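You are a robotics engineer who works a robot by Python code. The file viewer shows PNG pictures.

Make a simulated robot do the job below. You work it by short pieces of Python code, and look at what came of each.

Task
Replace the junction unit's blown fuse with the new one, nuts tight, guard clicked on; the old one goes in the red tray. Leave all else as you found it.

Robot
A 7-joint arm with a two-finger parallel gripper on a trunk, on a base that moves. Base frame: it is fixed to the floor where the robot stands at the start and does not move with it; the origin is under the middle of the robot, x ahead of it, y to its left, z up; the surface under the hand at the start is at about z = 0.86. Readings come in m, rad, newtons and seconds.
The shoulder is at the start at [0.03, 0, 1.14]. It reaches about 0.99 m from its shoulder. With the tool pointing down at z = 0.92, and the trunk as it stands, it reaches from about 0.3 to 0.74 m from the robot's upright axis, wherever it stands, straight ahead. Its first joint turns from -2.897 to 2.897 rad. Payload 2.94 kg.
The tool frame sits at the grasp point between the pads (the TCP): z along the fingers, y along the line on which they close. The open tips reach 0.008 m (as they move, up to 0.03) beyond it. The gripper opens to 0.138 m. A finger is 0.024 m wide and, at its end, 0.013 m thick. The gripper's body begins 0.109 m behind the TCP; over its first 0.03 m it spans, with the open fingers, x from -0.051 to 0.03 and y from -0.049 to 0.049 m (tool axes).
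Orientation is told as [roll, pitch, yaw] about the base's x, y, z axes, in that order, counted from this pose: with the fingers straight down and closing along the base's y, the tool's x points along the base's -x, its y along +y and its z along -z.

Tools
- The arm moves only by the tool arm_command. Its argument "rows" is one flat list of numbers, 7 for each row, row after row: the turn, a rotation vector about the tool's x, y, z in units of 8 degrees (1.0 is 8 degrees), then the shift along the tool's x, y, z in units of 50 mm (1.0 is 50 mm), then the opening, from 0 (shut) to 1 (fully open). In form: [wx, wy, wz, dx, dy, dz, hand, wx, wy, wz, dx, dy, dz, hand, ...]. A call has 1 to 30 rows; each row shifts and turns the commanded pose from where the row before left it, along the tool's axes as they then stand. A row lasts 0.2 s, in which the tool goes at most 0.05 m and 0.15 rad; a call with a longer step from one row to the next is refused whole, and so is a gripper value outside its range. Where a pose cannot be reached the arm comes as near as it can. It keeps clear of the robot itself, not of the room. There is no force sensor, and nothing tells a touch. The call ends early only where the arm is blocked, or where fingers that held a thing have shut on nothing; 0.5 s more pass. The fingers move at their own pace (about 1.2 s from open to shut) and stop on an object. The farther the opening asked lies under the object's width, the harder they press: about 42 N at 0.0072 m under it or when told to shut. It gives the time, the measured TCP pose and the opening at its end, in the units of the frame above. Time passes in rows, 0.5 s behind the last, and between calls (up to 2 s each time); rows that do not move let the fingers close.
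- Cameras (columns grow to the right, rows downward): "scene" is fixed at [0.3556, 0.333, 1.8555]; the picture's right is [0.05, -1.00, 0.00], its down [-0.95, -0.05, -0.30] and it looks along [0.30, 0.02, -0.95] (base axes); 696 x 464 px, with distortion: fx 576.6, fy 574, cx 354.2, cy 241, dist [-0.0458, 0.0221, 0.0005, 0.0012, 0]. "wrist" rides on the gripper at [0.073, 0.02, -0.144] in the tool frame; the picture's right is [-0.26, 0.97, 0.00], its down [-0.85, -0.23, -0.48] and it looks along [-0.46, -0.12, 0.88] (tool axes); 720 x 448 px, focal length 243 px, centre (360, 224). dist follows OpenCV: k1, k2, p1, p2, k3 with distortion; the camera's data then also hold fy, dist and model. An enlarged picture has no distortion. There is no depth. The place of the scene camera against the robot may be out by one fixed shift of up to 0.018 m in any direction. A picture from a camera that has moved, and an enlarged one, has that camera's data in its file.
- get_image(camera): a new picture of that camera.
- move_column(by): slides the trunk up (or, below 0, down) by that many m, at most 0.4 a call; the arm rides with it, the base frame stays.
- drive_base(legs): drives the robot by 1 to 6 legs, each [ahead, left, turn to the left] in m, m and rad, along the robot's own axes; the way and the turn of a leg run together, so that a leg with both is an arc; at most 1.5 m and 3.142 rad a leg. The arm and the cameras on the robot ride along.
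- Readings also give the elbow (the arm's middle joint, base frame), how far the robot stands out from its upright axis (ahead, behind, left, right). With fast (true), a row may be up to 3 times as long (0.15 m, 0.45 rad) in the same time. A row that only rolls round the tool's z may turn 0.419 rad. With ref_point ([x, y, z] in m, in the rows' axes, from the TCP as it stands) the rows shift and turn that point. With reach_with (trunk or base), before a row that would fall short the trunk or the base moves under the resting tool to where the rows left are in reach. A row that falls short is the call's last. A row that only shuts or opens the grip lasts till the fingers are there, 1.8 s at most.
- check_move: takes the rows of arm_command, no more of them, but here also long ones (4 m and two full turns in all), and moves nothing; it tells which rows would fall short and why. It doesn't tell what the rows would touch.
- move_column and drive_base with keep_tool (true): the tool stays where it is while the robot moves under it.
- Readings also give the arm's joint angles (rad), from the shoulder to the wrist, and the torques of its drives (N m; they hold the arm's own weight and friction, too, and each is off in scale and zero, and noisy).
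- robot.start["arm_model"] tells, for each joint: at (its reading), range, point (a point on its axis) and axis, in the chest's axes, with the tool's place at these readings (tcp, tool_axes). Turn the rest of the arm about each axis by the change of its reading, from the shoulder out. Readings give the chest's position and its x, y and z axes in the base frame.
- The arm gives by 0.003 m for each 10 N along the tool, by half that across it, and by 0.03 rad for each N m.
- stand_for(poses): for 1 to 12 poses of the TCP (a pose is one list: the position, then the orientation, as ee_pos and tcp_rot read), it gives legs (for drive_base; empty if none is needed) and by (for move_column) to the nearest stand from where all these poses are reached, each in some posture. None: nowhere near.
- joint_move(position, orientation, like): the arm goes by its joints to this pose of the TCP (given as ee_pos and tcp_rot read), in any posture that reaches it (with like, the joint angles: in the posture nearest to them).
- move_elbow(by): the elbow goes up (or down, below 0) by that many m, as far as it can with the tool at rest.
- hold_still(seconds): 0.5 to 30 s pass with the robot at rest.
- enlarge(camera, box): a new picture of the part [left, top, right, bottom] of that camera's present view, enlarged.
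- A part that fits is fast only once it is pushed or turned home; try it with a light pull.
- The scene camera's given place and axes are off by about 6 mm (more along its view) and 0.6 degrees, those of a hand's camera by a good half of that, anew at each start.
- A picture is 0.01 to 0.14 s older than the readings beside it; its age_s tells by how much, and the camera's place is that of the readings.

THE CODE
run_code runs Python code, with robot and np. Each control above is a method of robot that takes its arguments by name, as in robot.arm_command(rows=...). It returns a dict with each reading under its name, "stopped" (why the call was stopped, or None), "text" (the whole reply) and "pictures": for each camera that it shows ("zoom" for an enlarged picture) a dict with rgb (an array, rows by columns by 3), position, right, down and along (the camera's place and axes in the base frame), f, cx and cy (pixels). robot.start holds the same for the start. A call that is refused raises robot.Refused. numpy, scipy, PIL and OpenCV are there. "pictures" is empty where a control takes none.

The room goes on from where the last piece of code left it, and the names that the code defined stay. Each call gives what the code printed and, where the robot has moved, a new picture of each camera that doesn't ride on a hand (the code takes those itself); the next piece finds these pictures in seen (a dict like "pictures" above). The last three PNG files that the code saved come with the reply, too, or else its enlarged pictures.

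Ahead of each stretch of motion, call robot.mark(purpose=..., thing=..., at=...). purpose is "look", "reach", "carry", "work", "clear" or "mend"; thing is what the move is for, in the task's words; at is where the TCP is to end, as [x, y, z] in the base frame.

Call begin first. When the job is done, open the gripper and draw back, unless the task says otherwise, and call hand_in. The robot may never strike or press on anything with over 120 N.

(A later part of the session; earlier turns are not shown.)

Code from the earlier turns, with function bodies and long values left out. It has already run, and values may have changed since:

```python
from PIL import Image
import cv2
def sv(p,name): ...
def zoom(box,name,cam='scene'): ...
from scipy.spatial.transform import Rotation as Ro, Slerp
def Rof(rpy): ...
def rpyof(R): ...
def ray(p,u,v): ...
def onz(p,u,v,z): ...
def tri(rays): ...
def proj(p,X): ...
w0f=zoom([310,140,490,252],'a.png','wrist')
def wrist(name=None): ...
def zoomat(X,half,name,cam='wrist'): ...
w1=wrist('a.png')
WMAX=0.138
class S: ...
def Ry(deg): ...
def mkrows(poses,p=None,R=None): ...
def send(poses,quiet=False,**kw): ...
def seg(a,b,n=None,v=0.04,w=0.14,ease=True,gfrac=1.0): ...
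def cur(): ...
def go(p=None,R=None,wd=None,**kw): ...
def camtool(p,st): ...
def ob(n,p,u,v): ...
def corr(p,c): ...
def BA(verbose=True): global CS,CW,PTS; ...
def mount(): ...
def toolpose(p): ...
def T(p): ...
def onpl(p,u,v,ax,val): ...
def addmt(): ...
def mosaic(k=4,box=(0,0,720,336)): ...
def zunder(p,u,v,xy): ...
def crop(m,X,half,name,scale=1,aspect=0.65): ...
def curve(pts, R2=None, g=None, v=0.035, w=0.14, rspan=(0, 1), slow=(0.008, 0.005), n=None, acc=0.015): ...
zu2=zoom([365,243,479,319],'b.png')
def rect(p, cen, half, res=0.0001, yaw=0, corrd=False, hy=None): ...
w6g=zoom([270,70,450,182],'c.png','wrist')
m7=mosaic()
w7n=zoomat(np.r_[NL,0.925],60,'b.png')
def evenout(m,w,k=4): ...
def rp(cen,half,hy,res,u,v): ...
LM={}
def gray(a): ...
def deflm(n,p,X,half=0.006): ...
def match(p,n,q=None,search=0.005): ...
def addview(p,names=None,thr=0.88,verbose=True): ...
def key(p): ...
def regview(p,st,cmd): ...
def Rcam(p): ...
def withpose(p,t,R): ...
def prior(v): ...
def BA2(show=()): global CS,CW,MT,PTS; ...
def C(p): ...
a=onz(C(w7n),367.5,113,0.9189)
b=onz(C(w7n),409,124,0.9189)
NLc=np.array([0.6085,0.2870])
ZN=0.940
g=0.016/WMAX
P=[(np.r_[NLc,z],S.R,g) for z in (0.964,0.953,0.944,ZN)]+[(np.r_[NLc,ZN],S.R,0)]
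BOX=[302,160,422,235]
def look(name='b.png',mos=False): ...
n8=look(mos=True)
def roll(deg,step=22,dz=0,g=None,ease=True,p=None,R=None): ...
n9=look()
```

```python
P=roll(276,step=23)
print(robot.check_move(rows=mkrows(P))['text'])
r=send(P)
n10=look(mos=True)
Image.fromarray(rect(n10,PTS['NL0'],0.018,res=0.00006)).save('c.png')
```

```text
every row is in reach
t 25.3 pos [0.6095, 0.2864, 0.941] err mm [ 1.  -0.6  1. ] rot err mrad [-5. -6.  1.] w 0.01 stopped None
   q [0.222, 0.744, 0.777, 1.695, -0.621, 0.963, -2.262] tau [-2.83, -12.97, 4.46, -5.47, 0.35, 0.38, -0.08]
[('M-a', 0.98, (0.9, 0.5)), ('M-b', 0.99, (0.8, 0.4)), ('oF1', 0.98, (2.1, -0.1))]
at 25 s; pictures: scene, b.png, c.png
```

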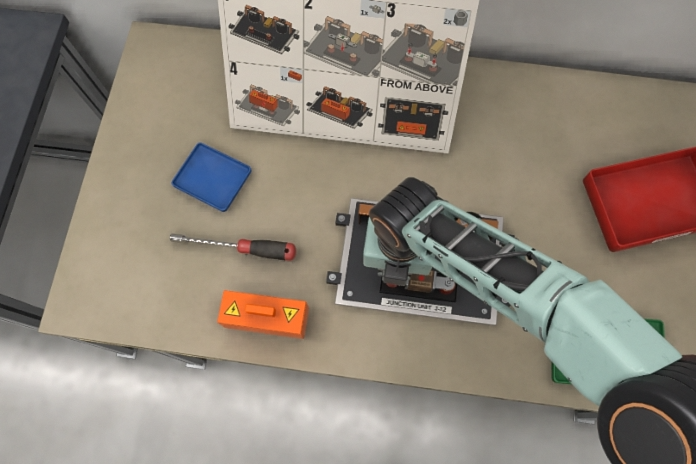

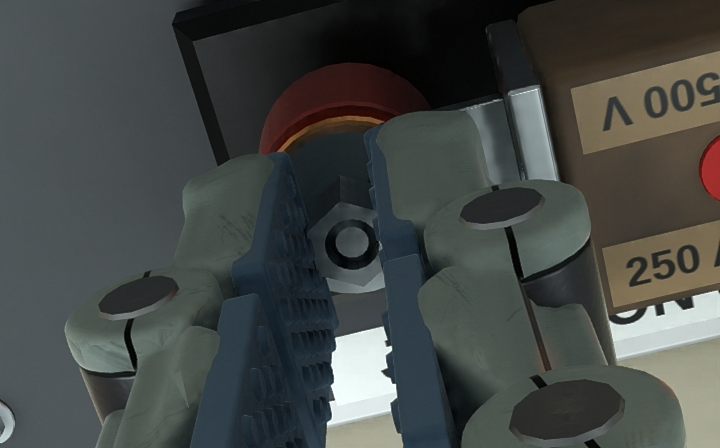

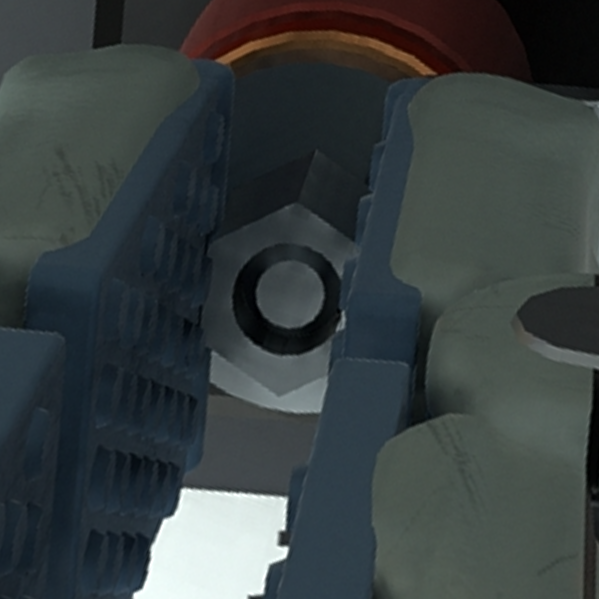

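```python
P=roll(30,step=15,ease=False); P+=[(P[-1][0]+[0,0,0.003],P[-1][1],0)]
r=send(P); print(r['elbow'])
n11=look()
def strip(ps,name='c.png',box=(290,150,420,310),k=2):
    ims=[np.clip((p['rgb'][box[1]:box[3],box[0]:box[2]]/255.)**0.7*300,0,255).astype(np.uint8) for p in ps]
    Image.fromarray(cv2.resize(np.hstack(ims),None,fx=k,fy=k,interpolation=cv2.INTER_CUBIC)).save(name)
strip([n8,n9,n10,n11])
```

```text
t 26.2 pos [0.6096, 0.2866, 0.9411] err mm [ 1.1 -0.4 -1.9] rot err mrad [ 2. -0.  5.] w 0.01 stopped None
   q [0.305, 0.805, 0.911, 1.693, -0.731, 1.018, -2.714] tau [-2.94, -14.1, 6.67, -6.57, 0.74, 0.68, -0.06]
[0.3883, 0.0615, 1.3761]
at 26 s; pictures: scene, b.png, c.png
```

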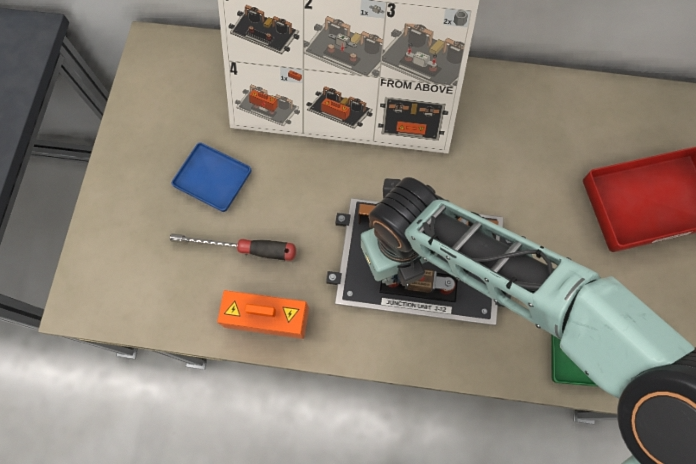

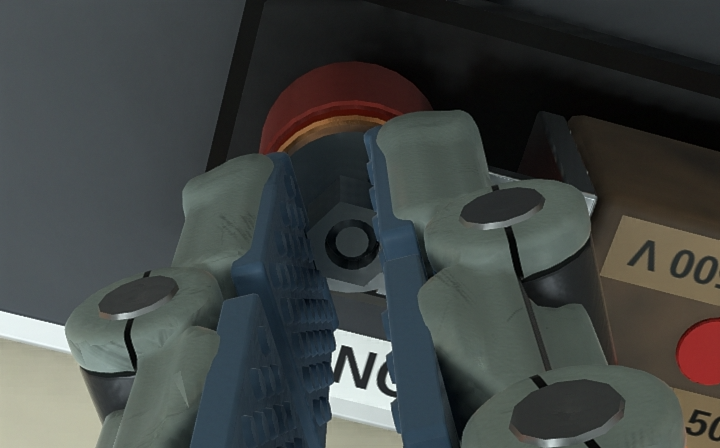

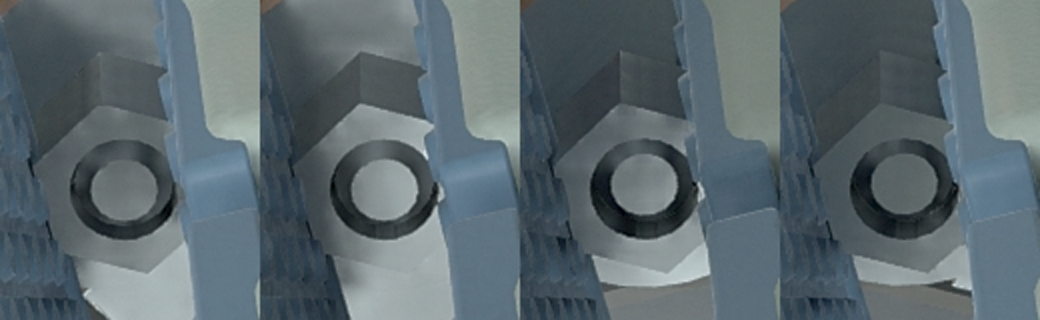

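```python
GO=0.016/WMAX; ZUP=0.960
def regrip(xy,z,deg,thing):
    robot.mark(purpose='reach',thing=thing,at=[*xy,z])
    P=[(S.p,S.R,GO),(np.r_[xy,(S.p[2]+ZUP)/2],S.R,GO),(np.r_[xy,ZUP],S.R,GO)]
    P+=roll(deg,step=23.5,g=GO,p=P[-1][0],R=P[-1][1]); R=P[-1][1]
    P+=[(np.r_[xy,z+(ZUP-z)*0.55],R,GO),(np.r_[xy,z+0.002],R,GO),(np.r_[xy,z],R,GO),(np.r_[xy,z],R,0)]
    return send(P)
def unscrew(deg,thing,lift=0.003):
    robot.mark(purpose='work',thing=thing,at=list(S.p+[0,0,lift]))
    P=roll(deg,step=23.5); P+=[(P[-1][0]+[0,0,lift],P[-1][1],0)]
    return send(P)
def redtop(p):
    im=p['rgb'][:150,340:365].astype(float).mean(1); s=im[:,0]-im[:,1]
    th=0.5*np.percentile(s,85); i=np.argmax(s>th); return round(i-1+(th-s[i-1])/(s[i]-s[i-1]),1)
print([redtop(p) for p in (n8,n9,n10,n11)])
NLc=np.array([0.6086,0.2872])
r=regrip(NLc,ZN+0.001,-360,'left nut'); n12=look('a.png')
if abs(r['width']-0.01)<0.0006 and not r['stopped']:
    r=unscrew(360,'left nut'); n13=look(); strip([n8,n11,n12,n13]); print(redtop(n12),redtop(n13))
```

```text
[np.float64(63.8), np.float64(63.5), np.float64(62.5), np.float64(61.7)]
t 31.8 pos [0.6082, 0.2887, 0.9423] err mm [-0.4  1.5  1.3] rot err mrad [ 7. -1. -7.] w 0.0001 stopped None
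   q [-0.696, 0.653, -0.506, 1.691, 0.393, 0.897, 2.744] tau [-2.43, -11.87, -2.84, -5.83, 0.12, -0.27, -0.1]
at 32 s; pictures: scene, a.png
```

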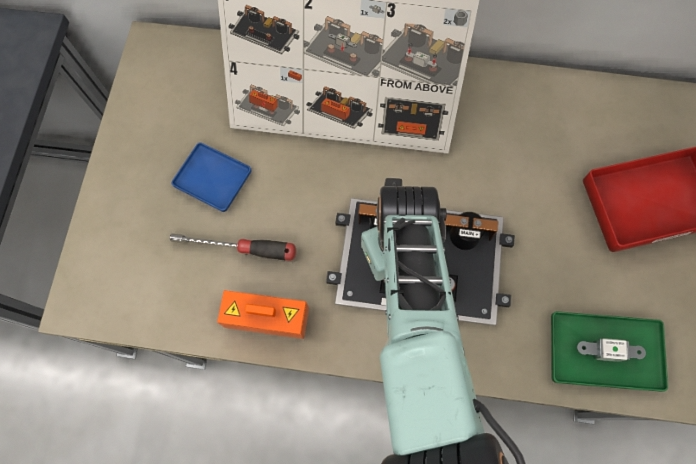

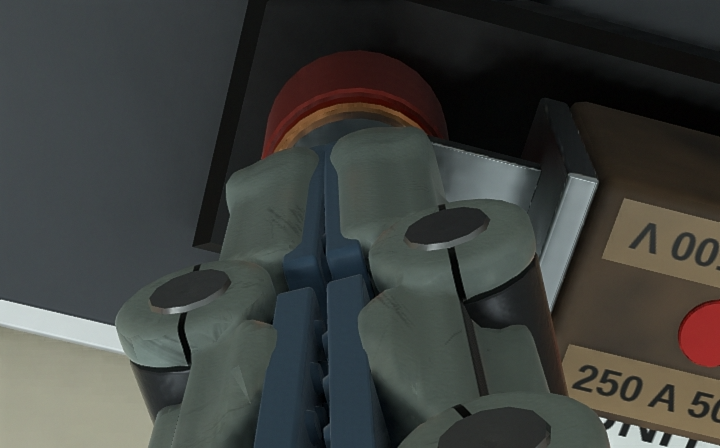

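```python
n12=look(None,mos=True); m12=S.m
BA2(show=('NL0','oF1','L2','M-a'))
wrist('a.png')
q=T(n12)
print(onpl(q,326,146,1,0.0),onpl(q,326,146,0,0.012),onpl(q,326,146,0,0.011))
zoom([365,243,479,319],'b.png');
```

```text
[('M-a', 0.98, (0.2, 0.7)), ('M-b', 0.99, (0.2, 0.9)), ('M+a', 0.98, (0.1, 1.5)), ('M+b', 0.93, (0.1, 1.8)), ('oF1', 0.98, (2.0, 1.1))]
CW [-0.2  5.5  2.  -2.6  0.4 -6.8] [0.5 1.7 2.9 1.6 1.6 2. ] cam in tool [ 0.0669  0.0177 -0.1438] 
CS [  3.1 -10.7   6.    3.  -10.6   1.5] rms mm 0.10618880586633035
 view 2 [0.602  0.2431 1.0193] yaw 85 fit-cmd [ 1.04  1.13 -0.67] [-3.6 -1.6  2.6]
 view 3 [0.604  0.2409 0.9684] yaw 85 fit-cmd [ 0.47 -0.39 -1.65] [-3.5 -3.7 -3.5]
 view 4 [0.6049 0.2417 1.039 ] yaw 85 fit-cmd [ 1.43  0.37 -1.  ] [-3.3 -1.1 -3.9]
 view 5 [0.6085 0.2876 0.9715] yaw -125 fit-cmd [ 0.52  0.4  -0.48] [-0.7 -4.4  0.5]
 view 6 [0.6095 0.2879 0.9396] yaw -125 fit-cmd [ 1.03  0.85 -0.38] [ 1.6 -0.8  1.6]
 view 7 [0.6096 0.2872 0.9406] yaw 175 fit-cmd [1.11 0.15 0.61] [-2.6 -5.   1.1]
 view 8 [0.6088 0.2878 0.9433] yaw -155 fit-cmd [0.22 0.62 2.29] [ 6.5 -1.3 -6.7]
NL0 [0.609  0.2873 0.9192] [0.4 0.4 3.5]
oF1 [0.6155 0.2495 0.9251] [0.3 0.4 3.5]
L2 [0.5677 0.2513 0.8778] [0.3 0.3 3.4]
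M-a [0.6982 0.319  0.9319] [0.5 0.5 3.4]
[0.0118 0.     0.0211] [0.012  0.     0.0206] [ 0.011  -0.0003  0.0236]
at 32 s; pictures: a.png, b.png
```

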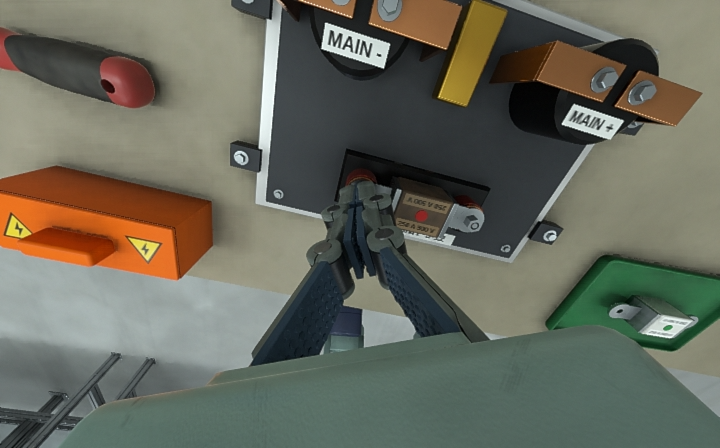

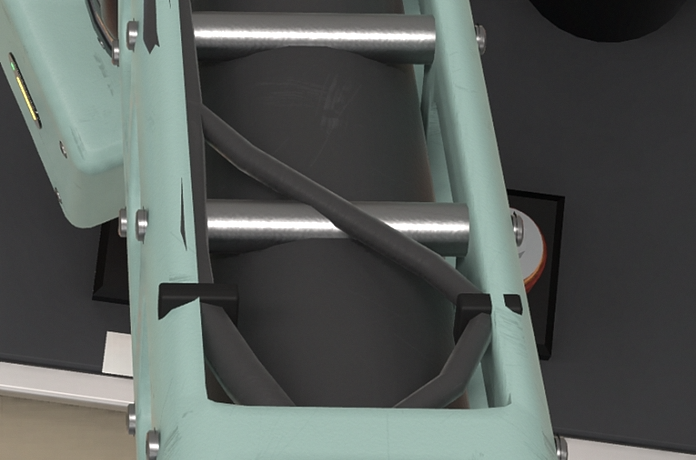

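```python
TIP=0.0233
GO=0.0155/WMAX; ZUP=0.954
robot.mark(purpose='mend',thing='left nut',at=[*NLc,ZUP])
P=[(np.r_[NLc,0.948],S.R,0),(np.r_[NLc,ZUP],S.R,0)]
P+=roll(60,g=GO,p=P[-1][0],R=P[-1][1])
r=send(P)
n13=look(mos=True)
Image.fromarray(rect(n13,PTS['NL0'],0.018,res=0.00006)).save('c.png')
```

```text
t 33.4 pos [0.6091, 0.2875, 0.9532] err mm [ 0.5  0.3 -0.8] rot err mrad [-1.  0.  3.] w 0.0145 stopped None
   q [-0.532, 0.6, -0.278, 1.677, 0.197, 0.894, 1.834] tau [-2.6, -14.71, -1.66, -8.1, 0.2, 0.03, -0.06]
[('M-a', 0.98, (-0.6, 0.1)), ('M-b', 0.99, (-0.6, 0.4)), ('M+a', 0.98, (-0.5, 0.8)), ('M+b', 0.95, (-0.5, 0.8)), ('L0', 0.99, (-0.2, 0.2))]
at 33 s; pictures: scene, b.png, c.png
```

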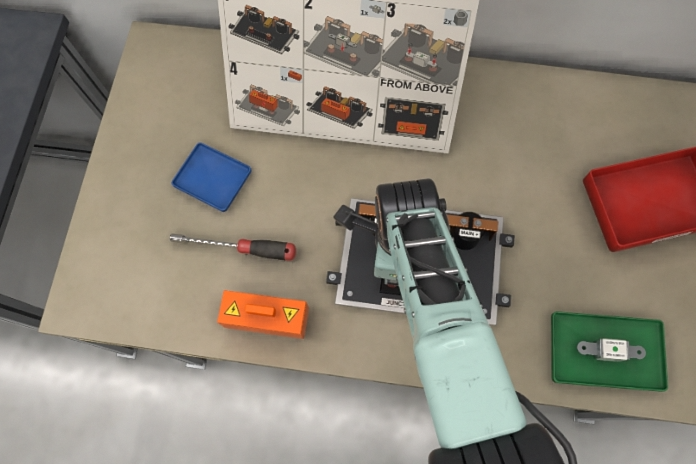

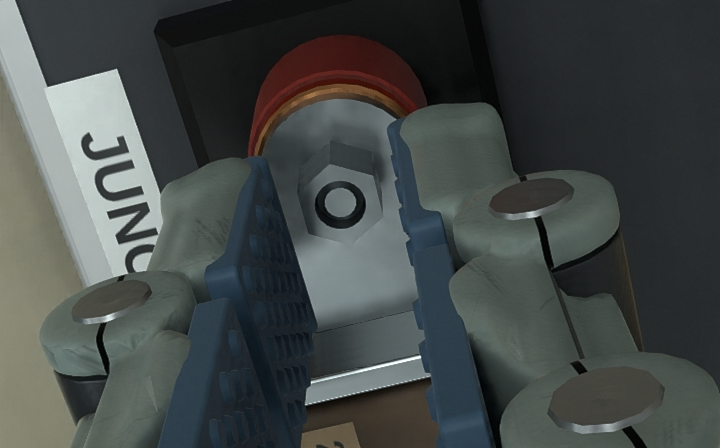

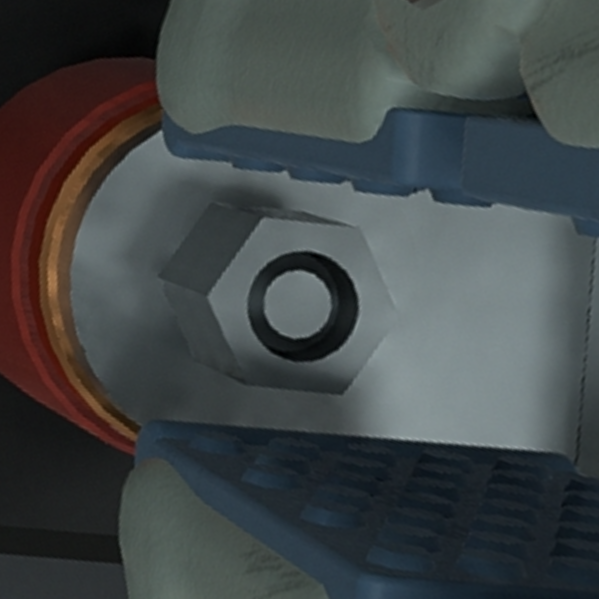

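```python
ob('NL0',n13,339.5,203)
ZN=0.936
def down(xy,z,R,z0):
    return [(np.r_[xy,z+(z0-z)*0.55],R,GO),(np.r_[xy,z+0.002],R,GO),(np.r_[xy,z],R,GO),(np.r_[xy,z],R,GO),(np.r_[xy,z],R,0)]
def regrip(xy,z,deg,thing):
    robot.mark(purpose='reach',thing=thing,at=[*xy,z])
    P=[(S.p,S.R,GO),(np.r_[xy,(S.p[2]+ZUP)/2],S.R,GO),(np.r_[xy,ZUP],S.R,GO)]
    P+=roll(deg,step=23.5,g=GO,p=P[-1][0],R=P[-1][1]); R=P[-1][1]
    return send(P+down(xy,z,R,ZUP))
def held(r): return abs(r['width']-0.01)<0.0006 and not r['stopped']
robot.mark(purpose='reach',thing='left nut',at=[*NLc,ZN+0.001])
r=send(down(NLc,ZN+0.001,S.R,ZUP)); n14=look('a.png')
if held(r):
    r=unscrew(270,'left nut'); n15=look(); strip([n11,n14,n15],box=(290,160,420,320)); print(redtop(n14),redtop(n15))
```

```text
t 34.9 pos [0.6074, 0.2876, 0.9363] err mm [-1.2  0.4 -0.7] rot err mrad [ 0.  3. -1.] w 0.0099 stopped None
   q [-0.527, 0.627, -0.271, 1.689, 0.209, 0.859, 1.831] tau [-2.43, -14.83, -2.29, -8.67, 0.12, -0.21, 0.0]
t 37.9 pos [0.6084, 0.288, 0.9371] err mm [-0.2  0.8 -2.9] rot err mrad [-3.  2.  4.] w 0.0099 stopped None
   q [0.265, 0.784, 0.848, 1.691, -0.684, 0.993, -2.222] tau [-2.3, -16.01, 6.27, -9.83, -0.39, -0.01, -0.08]
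63.3 61.5
at 38 s; pictures: scene, a.png, b.png, c.png
```

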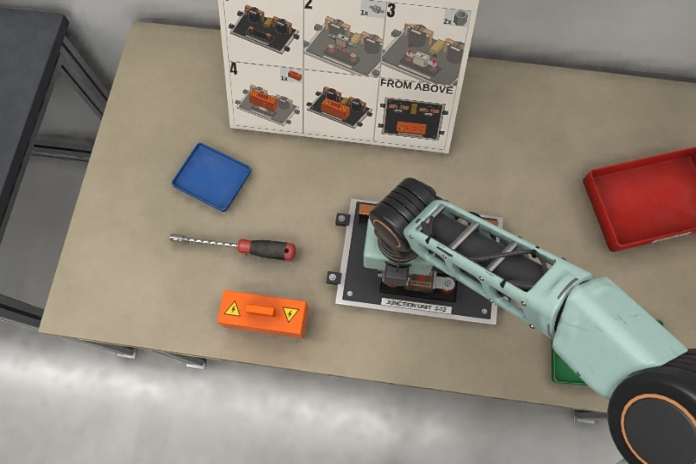

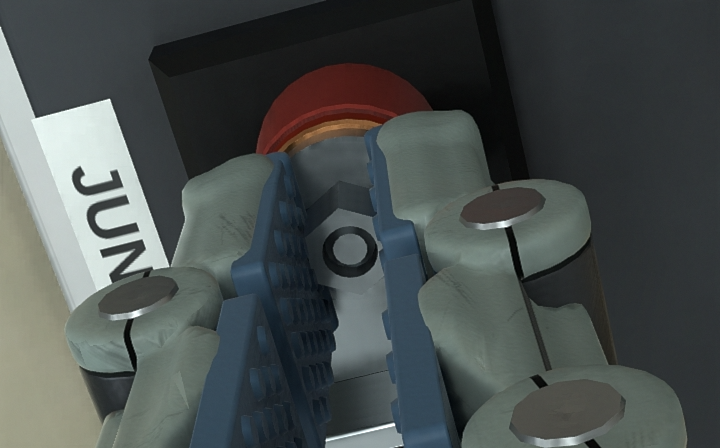

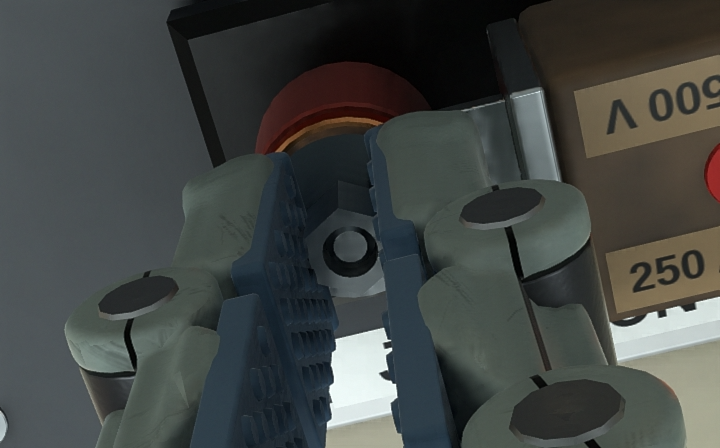

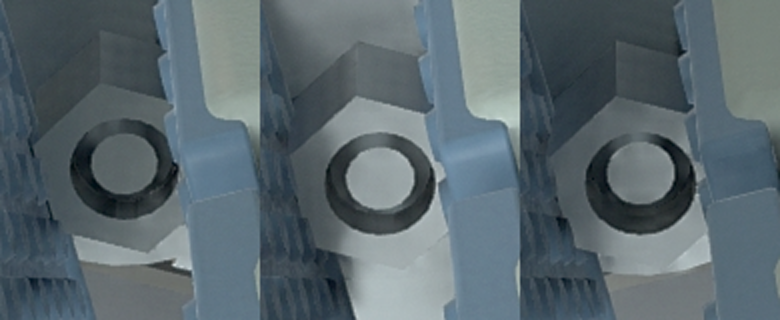

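```python
totL=600
def runoff(xy,tot,thing,nmax):
    pics=[]
    for i in range(nmax):
        r=regrip(xy,ZN+tot/360*0.001,-300,thing); a=look('a.png')
        if not held(r): print('NOT HELD'); break
        r=unscrew(300,thing); b=look(); tot+=300; pics+=[a,b]
        d=redtop(a)-redtop(b); print('total',tot,'red',redtop(a),redtop(b))
        if d>5.5 or not held(r): print('FREE?'); break
    if pics: strip(pics[-6:],box=(290,160,420,320),k=1.5)
    return tot,pics
totL,pics=runoff(NLc,totL,'left nut',2)
```

```text
t 43.2 pos [0.6087, 0.2879, 0.9369] err mm [ 0.1  0.7 -0.8] rot err mrad [ 0.  2. -4.] w 0.0099 stopped None
   q [-0.572, 0.63, -0.332, 1.691, 0.255, 0.864, 2.321] tau [-2.73, -14.7, -1.86, -7.22, 0.42, 0.14, -0.14]
t 46.6 pos [0.6071, 0.2863, 0.9369] err mm [-1.5 -0.9 -3.8] rot err mrad [-4.  1.  2.] w 0.0099 stopped None
   q [0.286, 0.799, 0.885, 1.691, -0.717, 1.011, -2.197] tau [-2.45, -15.6, 5.84, -7.8, 0.01, 0.1, -0.1]
total 900 red 64.5 62.5
t 51.8 pos [0.6072, 0.2863, 0.9366] err mm [-1.4 -0.9 -1.9] rot err mrad [ 1.  4. -1.] w 0.0099 stopped None
   q [-0.546, 0.627, -0.298, 1.688, 0.23, 0.866, 2.337] tau [-2.72, -14.7, -1.81, -7.78, 0.17, -0.01, -0.05]
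t 55.0 pos [0.6098, 0.2881, 0.9384] err mm [ 1.2  0.9 -3.1] rot err mrad [-2. -1.  4.] w 0.0099 stopped None
   q [0.302, 0.806, 0.906, 1.696, -0.735, 1.012, -2.187] tau [-2.31, -15.19, 6.36, -8.12, 0.07, 0.22, -0.09]
total 1200 red 63.6 62.7
at 55 s; pictures: scene, a.png, b.png, c.png
```

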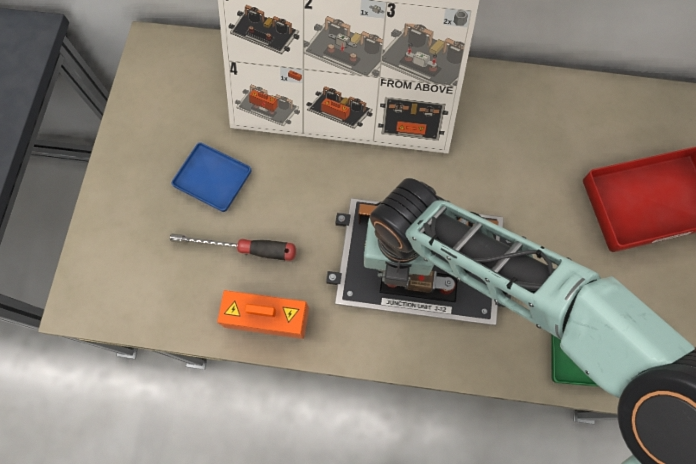

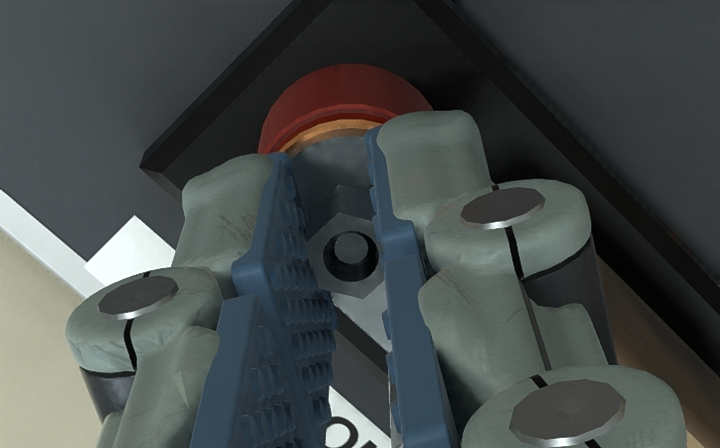

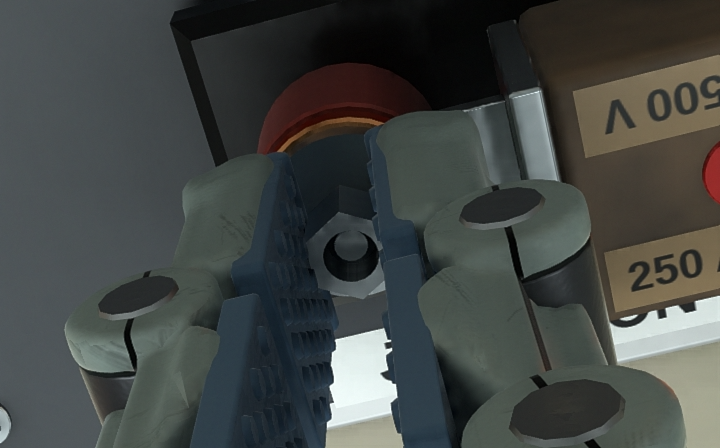

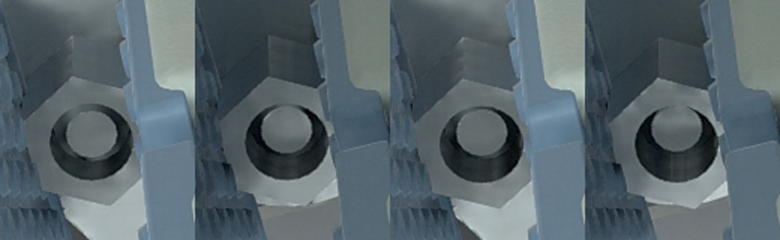

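```python
totL,pics=runoff(NLc,totL,'left nut',1)
for p in pics: print(toolpose(p)[0])
```

```text
t 60.6 pos [0.6099, 0.2882, 0.9387] err mm [ 1.3  1.  -0.6] rot err mrad [ 5.  0. -1.] w 0.0099 stopped None
   q [-0.518, 0.618, -0.26, 1.693, 0.204, 0.855, 2.356] tau [-2.69, -14.51, -2.73, -8.47, 0.03, -0.02, -0.01]
t 63.8 pos [0.6089, 0.2871, 0.9397] err mm [ 0.3 -0.1 -2.6] rot err mrad [-2.  0.  3.] w 0.0099 stopped None
   q [0.318, 0.824, 0.937, 1.691, -0.761, 1.033, -2.171] tau [-2.8, -15.61, 6.07, -7.83, 0.19, 0.14, 0.01]
total 1500 red 63.9 61.3
[0.6101 0.2889 0.9375]
[0.6099 0.2861 0.9389]
at 64 s; pictures: scene, a.png, b.png, c.png
```

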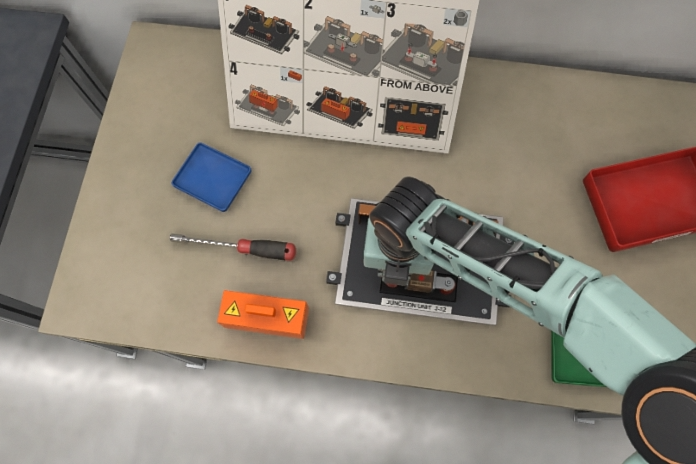

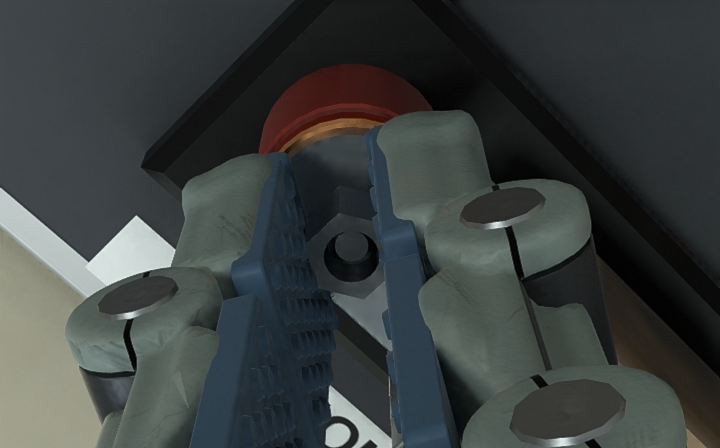

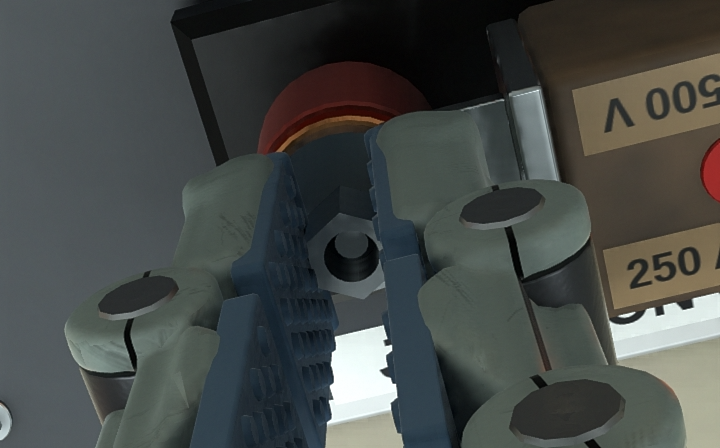

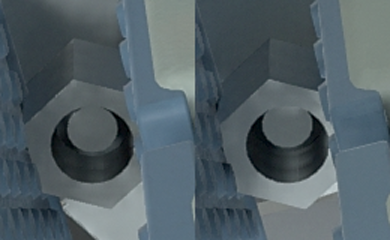

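```python
totL,pics=runoff(NLc,totL,'left nut',2)
for p in pics: print(toolpose(p)[0])
```

```text
t 69.0 pos [0.6086, 0.287, 0.9395] err mm [ 0.  -0.2 -0.7] rot err mrad [-0.  1.  1.] w 0.0099 stopped None
   q [-0.504, 0.616, -0.241, 1.689, 0.183, 0.859, 2.372] tau [-2.14, -14.81, -1.95, -7.57, 0.1, -0.13, -0.06]
t 72.4 pos [0.6088, 0.2867, 0.9403] err mm [ 0.2 -0.5 -2.9] rot err mrad [-4.  0.  2.] w 0.0099 stopped None
   q [0.333, 0.838, 0.967, 1.693, -0.785, 1.049, -2.152] tau [-2.29, -14.78, 7.07, -8.19, 0.16, 0.18, -0.06]
total 1800 red 58.4 57.2
t 77.7 pos [0.6084, 0.2869, 0.9397] err mm [-0.2 -0.3 -1.3] rot err mrad [ 5. -3. -1.] w 0.0099 stopped None
   q [-0.478, 0.606, -0.204, 1.7, 0.157, 0.848, 2.389] tau [-2.64, -14.69, -1.7, -7.5, 0.23, -0.08, -0.08]
t 81.0 pos [0.6083, 0.2871, 0.9441] err mm [-0.3 -0.1  0.1] rot err mrad [0. 0. 2.] w 0.0099 stopped None
   q [0.353, 0.853, 1.002, 1.689, -0.81, 1.068, -2.138] tau [-3.21, -13.67, 5.86, -7.22, 0.15, 0.07, -0.03]
total 2100 red 55.5 51.3
[0.6096 0.287  0.939 ]
[0.6103 0.2877 0.9394]
[0.6086 0.2871 0.9404]
[0.6098 0.2886 0.9433]
at 81 s; pictures: scene, a.png, b.png, c.png
```

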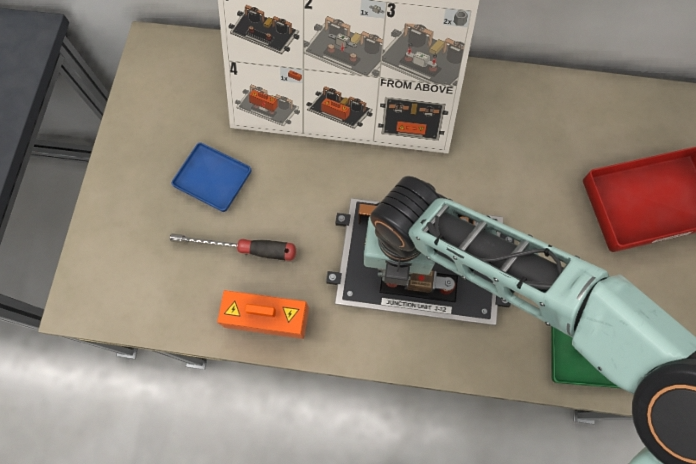

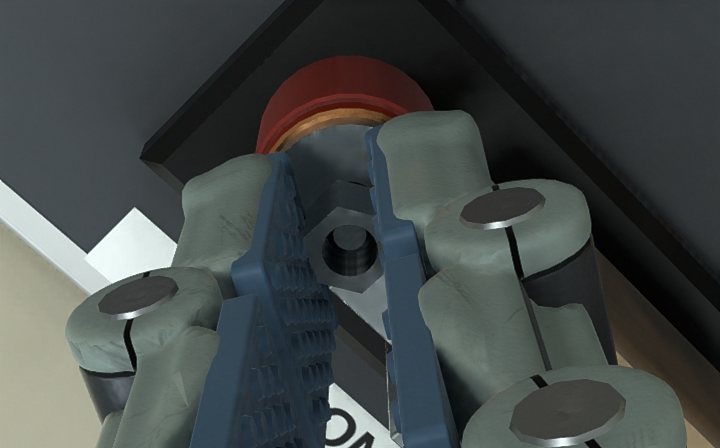

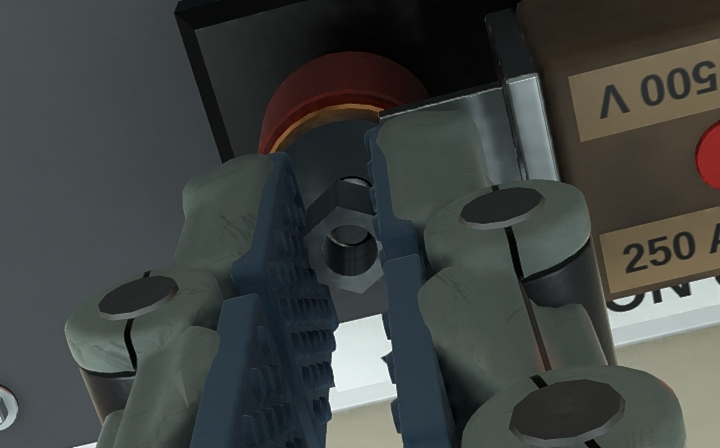

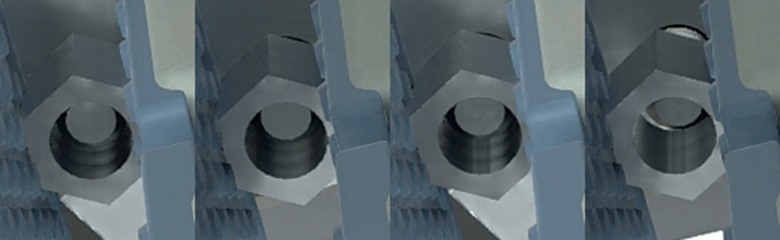

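```python
nLfree=pics[-1]
zg2=zoom([205,277,319,353],'a.png')
deflm('G2',zg2,onz(C(zg2),*proj(C(zg2),[0.5355,0.4535,0.921]),0.921),0.011)
PTS['G2']=LM['G2']['X']
for p in (zg2,w6g,m7,m12): addview(p,['G2'],thr=0.85)
BA2(show=('G2','t2','NL0'))
```

```text
[('G2', 1.0, (0.0, 0.0))]
[('G2', 0.99, (1.5, 0.4))]
[('G2', 1.0, (-0.5, 0.7))]
[('G2', 0.95, (-1.2, 1.9))]
CW [-0.2  5.8  2.1 -1.7  0.3 -5.4] [0.4 1.6 3.  1.3 1.4 1.6] cam in tool [ 0.067   0.018  -0.1436] 
CS [  2.4 -12.5   6.6   1.3  -9.8   3.2] rms mm 0.10468618770157083
 view 3 [0.6043 0.2411 0.9685] yaw 85 fit-cmd [ 0.83 -0.18 -1.47] [-3.7 -3.6 -3.4]
 view 4 [0.6053 0.2419 1.0392] yaw 85 fit-cmd [ 1.81  0.6  -0.83] [-3.5 -1.  -3.8]
 view 5 [0.5354 0.4994 0.9846] yaw 85 fit-cmd [ 0.38 -0.62  0.55] [-1.3 -0.8 -3.1]
 view 6 [0.6082 0.2875 0.9717] yaw -125 fit-cmd [ 0.21  0.33 -0.27] [-0.2 -4.5  0.8]
 view 7 [0.6093 0.2878 0.9397] yaw -125 fit-cmd [ 0.75  0.76 -0.25] [ 1.8 -1.   1.8]
 view 8 [0.6095 0.2874 0.9407] yaw 175 fit-cmd [1.01 0.4  0.68] [-2.8 -5.3  1.2]
 view 9 [0.6086 0.2879 0.9432] yaw -155 fit-cmd [-0.01  0.65  2.18] [ 6.1 -1.7 -6.2]
 view 10 [0.6104 0.2871 0.953 ] yaw -95 fit-cmd [ 1.83 -0.14 -1.05] [-1.5  0.6  2.9]
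G2 [0.536  0.4535 0.9222] [0.5 0.4 3.4]
t2 [0.615  0.2081 0.9362] [0.3 0.3 3.4]
NL0 [0.6091 0.2873 0.9194] [0.3 0.3 3.5]
at 81 s; pictures: a.png
```

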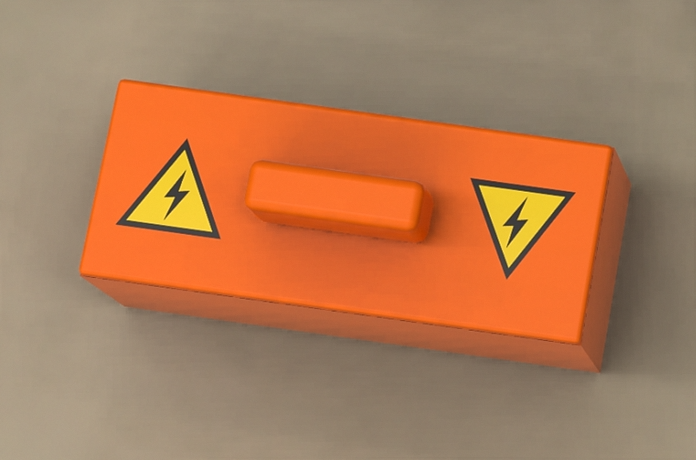

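```python
ZT=0.8637
PL=np.array([0.505,0.295]); PR=np.array([0.497,0.205])
def park(xy,thing,z=0.8885,deg=150):
    robot.mark(purpose='carry',thing=thing,at=[*xy,z])
    P=curve([S.p+[0,0,0.04],np.r_[xy,0.99],np.r_[xy,z+0.002]],R2=[0,0,np.radians(deg)],rspan=(0.05,0.93),w=0.145,v=0.02,slow=(0.004,0.003))
    P+=[(np.r_[xy,z],P[-1][1],0)]
    print(len(P)); return send(P)
r=park(PL,'left nut')
pL0=look()
```

```text
22
t 85.7 pos [0.5059, 0.2945, 0.8886] err mm [ 0.9 -0.5  0.1] rot err mrad [-0.  3. -0.] w 0.0099 stopped None
   q [-0.087, 0.552, 0.4, 2.056, -0.365, 0.604, 0.304] tau [-3.24, -12.26, 1.18, -6.03, 0.13, -0.04, -0.01]
at 86 s; pictures: scene, b.png
```

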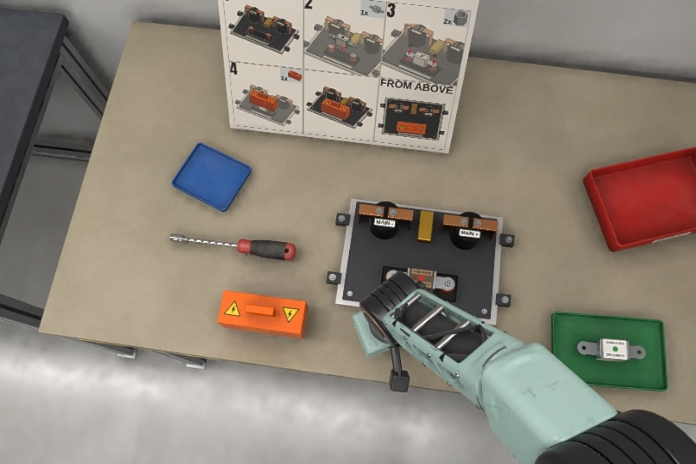

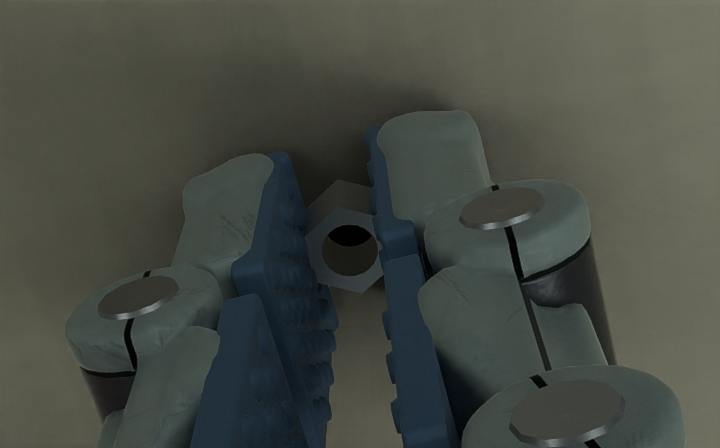

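```python
robot.mark(purpose='clear',thing='left nut',at=list(S.p+[0,0,0.012]))
r=send([(S.p,S.R,0.018/WMAX),(S.p+[0,0,0.012],S.R,0.018/WMAX)])
pL1=look('a.png')
NRc=np.array([0.6004,0.1955])
robot.mark(purpose='reach',thing='right nut',at=[*NRc,ZUP])
P=curve([S.p+[0,0,0.07],np.r_[NRc,1.0],np.r_[NRc,ZUP]],R2=[0,0,np.radians(150)],g=0.018/WMAX,w=0.145,v=0.025)
r=send(P)
n20=look(mos=True)
Image.fromarray(rect(n20,[0.6011,0.1957,0.9194],0.018,res=0.00006)).save('c.png')
```

```text
t 86.7 pos [0.5043, 0.2944, 0.8995] err mm [-0.7 -0.6 -1. ] rot err mrad [-1.  2.  3.] w 0.0179 stopped None
   q [-0.075, 0.524, 0.414, 2.056, -0.347, 0.63, 0.29] tau [-2.62, -11.43, 1.72, -6.68, 0.21, 0.07, -0.1]
t 90.9 pos [0.6016, 0.1951, 0.9536] err mm [ 1.2 -0.4 -0.4] rot err mrad [ 3.  5. -3.] w 0.0179 stopped None
   q [-0.272, 0.522, -0.155, 1.794, 0.11, 0.836, 2.253] tau [-3.35, -13.91, -1.26, -7.57, 0.13, -0.03, -0.12]
[('M+a', 0.99, (0.2, -0.4)), ('M+b', 0.99, (0.2, -0.5)), ('L0', 0.99, (0.0, -0.2)), ('L1', 0.93, (0.0, -0.2))]
at 91 s; pictures: scene, a.png, b.png, c.png
```

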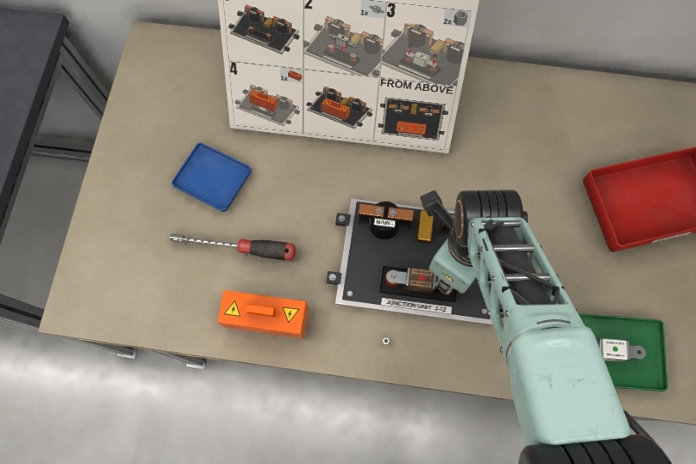

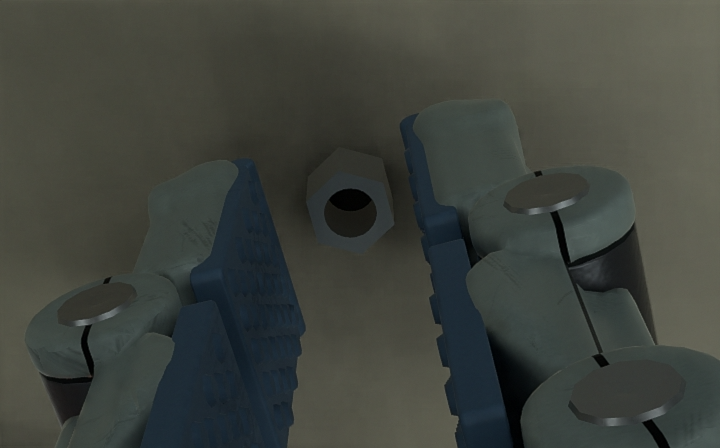

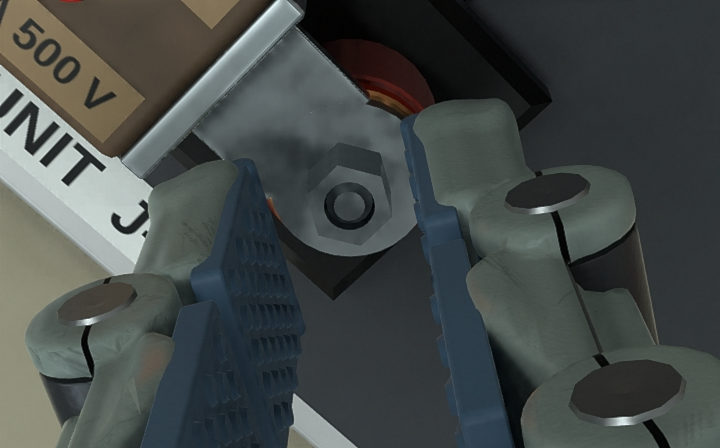

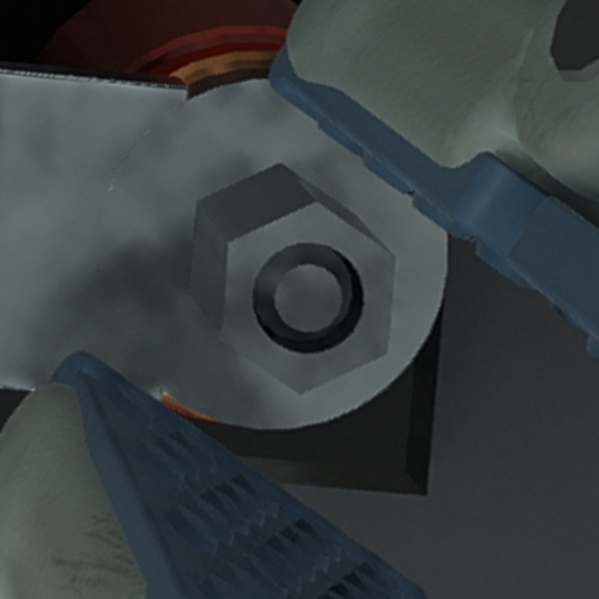

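```python
ob('NR0',n20,349.5,206.5); ob('NR0',zu2,507.5,237)
print(onz(T(n20),349.5,206.5,0.9535-0.9194))
robot.mark(purpose='reach',thing='right nut',at=[*NRc,ZN])
r=send(down(NRc,ZN+0.0005,S.R,ZUP)); n21=look('a.png')
pp=[n21]
if held(r):
    robot.mark(purpose='work',thing='right nut',at=[*NRc,ZN])
    for d in (3,6):
        r=send(roll(d,step=3,ease=False)); pp.append(look())
    strip(pp,box=(290,160,420,320))
```

```text
[-0.001  -0.0003  0.0341]
t 92.5 pos [0.601, 0.1961, 0.9356] err mm [ 0.6  0.6 -0.9] rot err mrad [ 1.  4. -3.] w 0.0101 stopped None
   q [-0.271, 0.552, -0.152, 1.808, 0.117, 0.794, 2.248] tau [-2.99, -13.95, -1.36, -7.06, 0.22, 0.05, -0.13]
t 93.0 pos [0.601, 0.1961, 0.9356] err mm [ 0.6  0.6 -0.9] rot err mrad [ 2.  3. -6.] w 0.0101 stopped None
   q [-0.264, 0.55, -0.141, 1.808, 0.108, 0.794, 2.204] tau [-2.37, -13.89, -0.96, -7.9, 0.17, 0.1, -0.06]
t 93.7 pos [0.6009, 0.1962, 0.9356] err mm [ 0.5  0.7 -0.9] rot err mrad [2. 4. 1.] w 0.0101 stopped None
   q [-0.244, 0.55, -0.117, 1.808, 0.089, 0.792, 2.108] tau [-1.55, -14.17, -2.3, -7.37, -0.26, -0.13, -0.07]
at 94 s; pictures: scene, a.png, b.png, c.png
```

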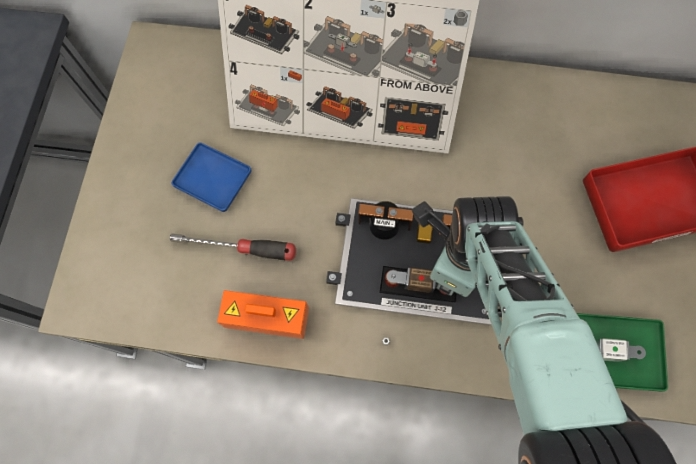

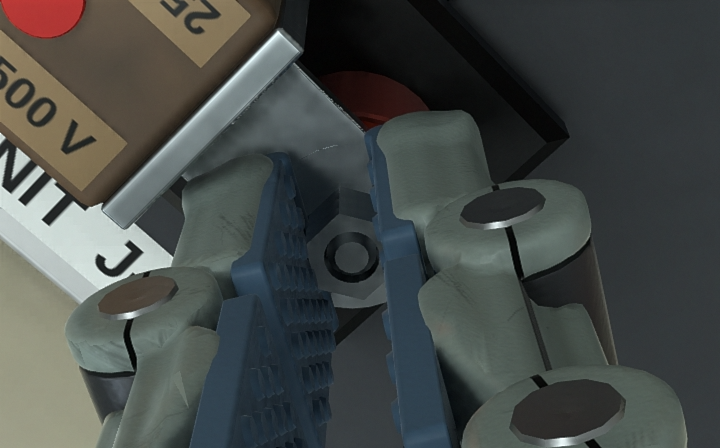

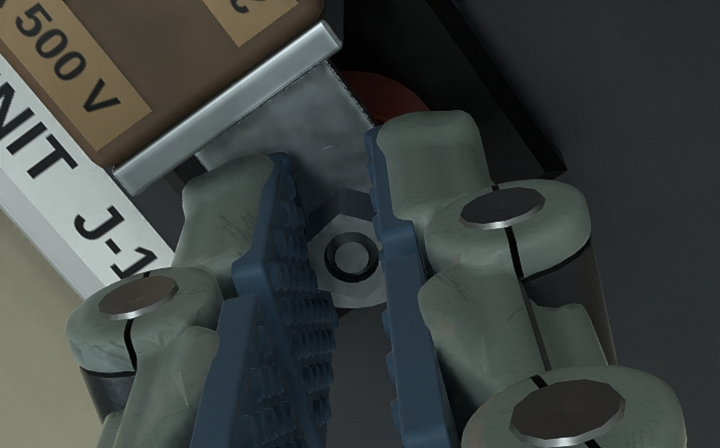

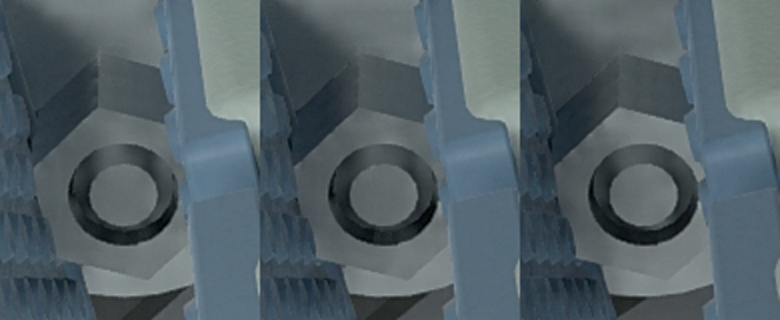

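```python
def stroke(deg,thing):
    robot.mark(purpose='work',thing=thing,at=list(S.p)); return send(roll(deg,step=23.5))
r=stroke(291,'right nut'); totR=300; pics=[]
while totR<2100:
    r=regrip(NRc,ZN+0.0005+totR/360*0.001,-300,'right nut')
    if not held(r): print('NOT HELD'); look(); break
    r=stroke(300,'right nut') if totR<1800 else unscrew(300,'right nut')
    totR+=300; pics.append(look())
    if not held(r): print('NOT HELD'); break
print(totR); strip(pics,box=(290,160,420,320),k=1.5)
```

```text
t 96.9 pos [0.601, 0.195, 0.9366] err mm [ 0.6 -0.5  0.1] rot err mrad [-2. -1.  5.] w 0.0101 stopped None
   q [0.592, 0.829, 1.047, 1.81, -0.845, 1.026, -2.257] tau [-2.49, -12.28, 6.31, -6.71, 0.04, -0.11, -0.1]
t 102.8 pos [0.6009, 0.1955, 0.9368] err mm [ 0.5  0.  -0.5] rot err mrad [ 4. -1.  2.] w 0.0101 stopped None
   q [-0.232, 0.543, -0.101, 1.812, 0.08, 0.789, 2.271] tau [-2.94, -13.51, -1.41, -7.87, 0.03, -0.07, -0.1]
t 106.0 pos [0.6015, 0.1949, 0.9375] err mm [ 1.1 -0.6  0.2] rot err mrad [-1. -6.  3.] w 0.0101 stopped None
   q [0.607, 0.843, 1.073, 1.815, -0.869, 1.037, -2.236] tau [-2.87, -11.83, 5.94, -4.89, 0.28, 0.22, -0.01]
t 111.2 pos [0.6001, 0.1946, 0.9359] err mm [-0.3 -0.9 -2.3] rot err mrad [-2.  0.  1.] w 0.0101 stopped None
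   q [-0.22, 0.541, -0.084, 1.813, 0.058, 0.789, 2.293] tau [-3.06, -13.36, -0.1, -6.95, 0.44, 0.57, -0.03]
t 114.4 pos [0.6006, 0.196, 0.9383] err mm [0.2 0.5 0.1] rot err mrad [-3. -2.  1.] w 0.0101 stopped None
   q [0.62, 0.86, 1.1, 1.813, -0.892, 1.058, -2.222] tau [-3.56, -12.97, 6.7, -6.84, -0.09, 0.09, -0.05]
t 119.5 pos [0.6012, 0.1956, 0.9383] err mm [ 0.8  0.1 -0.7] rot err mrad [ 0.  0. -0.] w 0.0101 stopped None
   q [-0.19, 0.539, -0.045, 1.808, 0.035, 0.794, 2.314] tau [-2.85, -13.77, -0.32, -7.63, 0.1, 0.19, -0.07]
t 122.7 pos [0.6022, 0.1945, 0.9395] err mm [ 1.8 -1.   0.5] rot err mrad [-4. -2.  5.] w 0.0101 stopped None
   q [0.634, 0.883, 1.129, 1.808, -0.918, 1.082, -2.208] tau [-2.83, -11.52, 5.76, -4.81, 0.63, 0.55, -0.03]
t 127.9 pos [0.6016, 0.1962, 0.9387] err mm [ 1.2  0.7 -1.1] rot err mrad [ 3.  2. -5.] w 0.0101 stopped None
   q [-0.159, 0.539, -0.009, 1.808, 0.01, 0.796, 2.335] tau [-3.44, -13.87, -0.58, -6.84, 0.29, 0.24, 0.0]
t 131.1 pos [0.6017, 0.1955, 0.9399] err mm [1.3 0.  0.1] rot err mrad [-0. -1.  1.] w 0.0101 stopped None
   q [0.646, 0.899, 1.154, 1.81, -0.935, 1.098, -2.194] tau [-3.15, -12.02, 6.31, -5.97, 0.04, 0.12, -0.09]
t 136.5 pos [0.6013, 0.1954, 0.9396] err mm [ 0.9 -0.1 -1.1] rot err mrad [-0.  3. -2.] w 0.0101 stopped None
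   q [-0.12, 0.539, 0.042, 1.808, -0.03, 0.798, 2.365] tau [-2.91, -13.71, -0.59, -8.15, 0.06, -0.14, 0.04]
t 139.7 pos [0.6004, 0.1958, 0.9409] err mm [0.  0.3 0.2] rot err mrad [-2.  0. -1.] w 0.0101 stopped None
   q [0.653, 0.911, 1.169, 1.812, -0.951, 1.11, -2.182] tau [-2.28, -12.64, 7.28, -6.2, -0.05, -0.07, -0.06]
t 144.9 pos [0.6008, 0.1959, 0.9411] err mm [ 0.4  0.4 -0.4] rot err mrad [1. 4. 1.] w 0.0101 stopped None
   q [-0.112, 0.536, 0.052, 1.806, -0.035, 0.803, 2.365] tau [-3.18, -14.17, -0.29, -7.66, 0.11, -0.06, 0.0]
t 148.3 pos [0.6008, 0.1948, 0.9441] err mm [ 0.4 -0.7 -0.4] rot err mrad [ 1. -0.  1.] w 0.0101 stopped None
   q [0.668, 0.925, 1.201, 1.806, -0.963, 1.136, -2.176] tau [-2.72, -12.84, 7.63, -5.86, 0.1, 0.12, -0.13]
2100
at 148 s; pictures: scene, b.png, c.png
```

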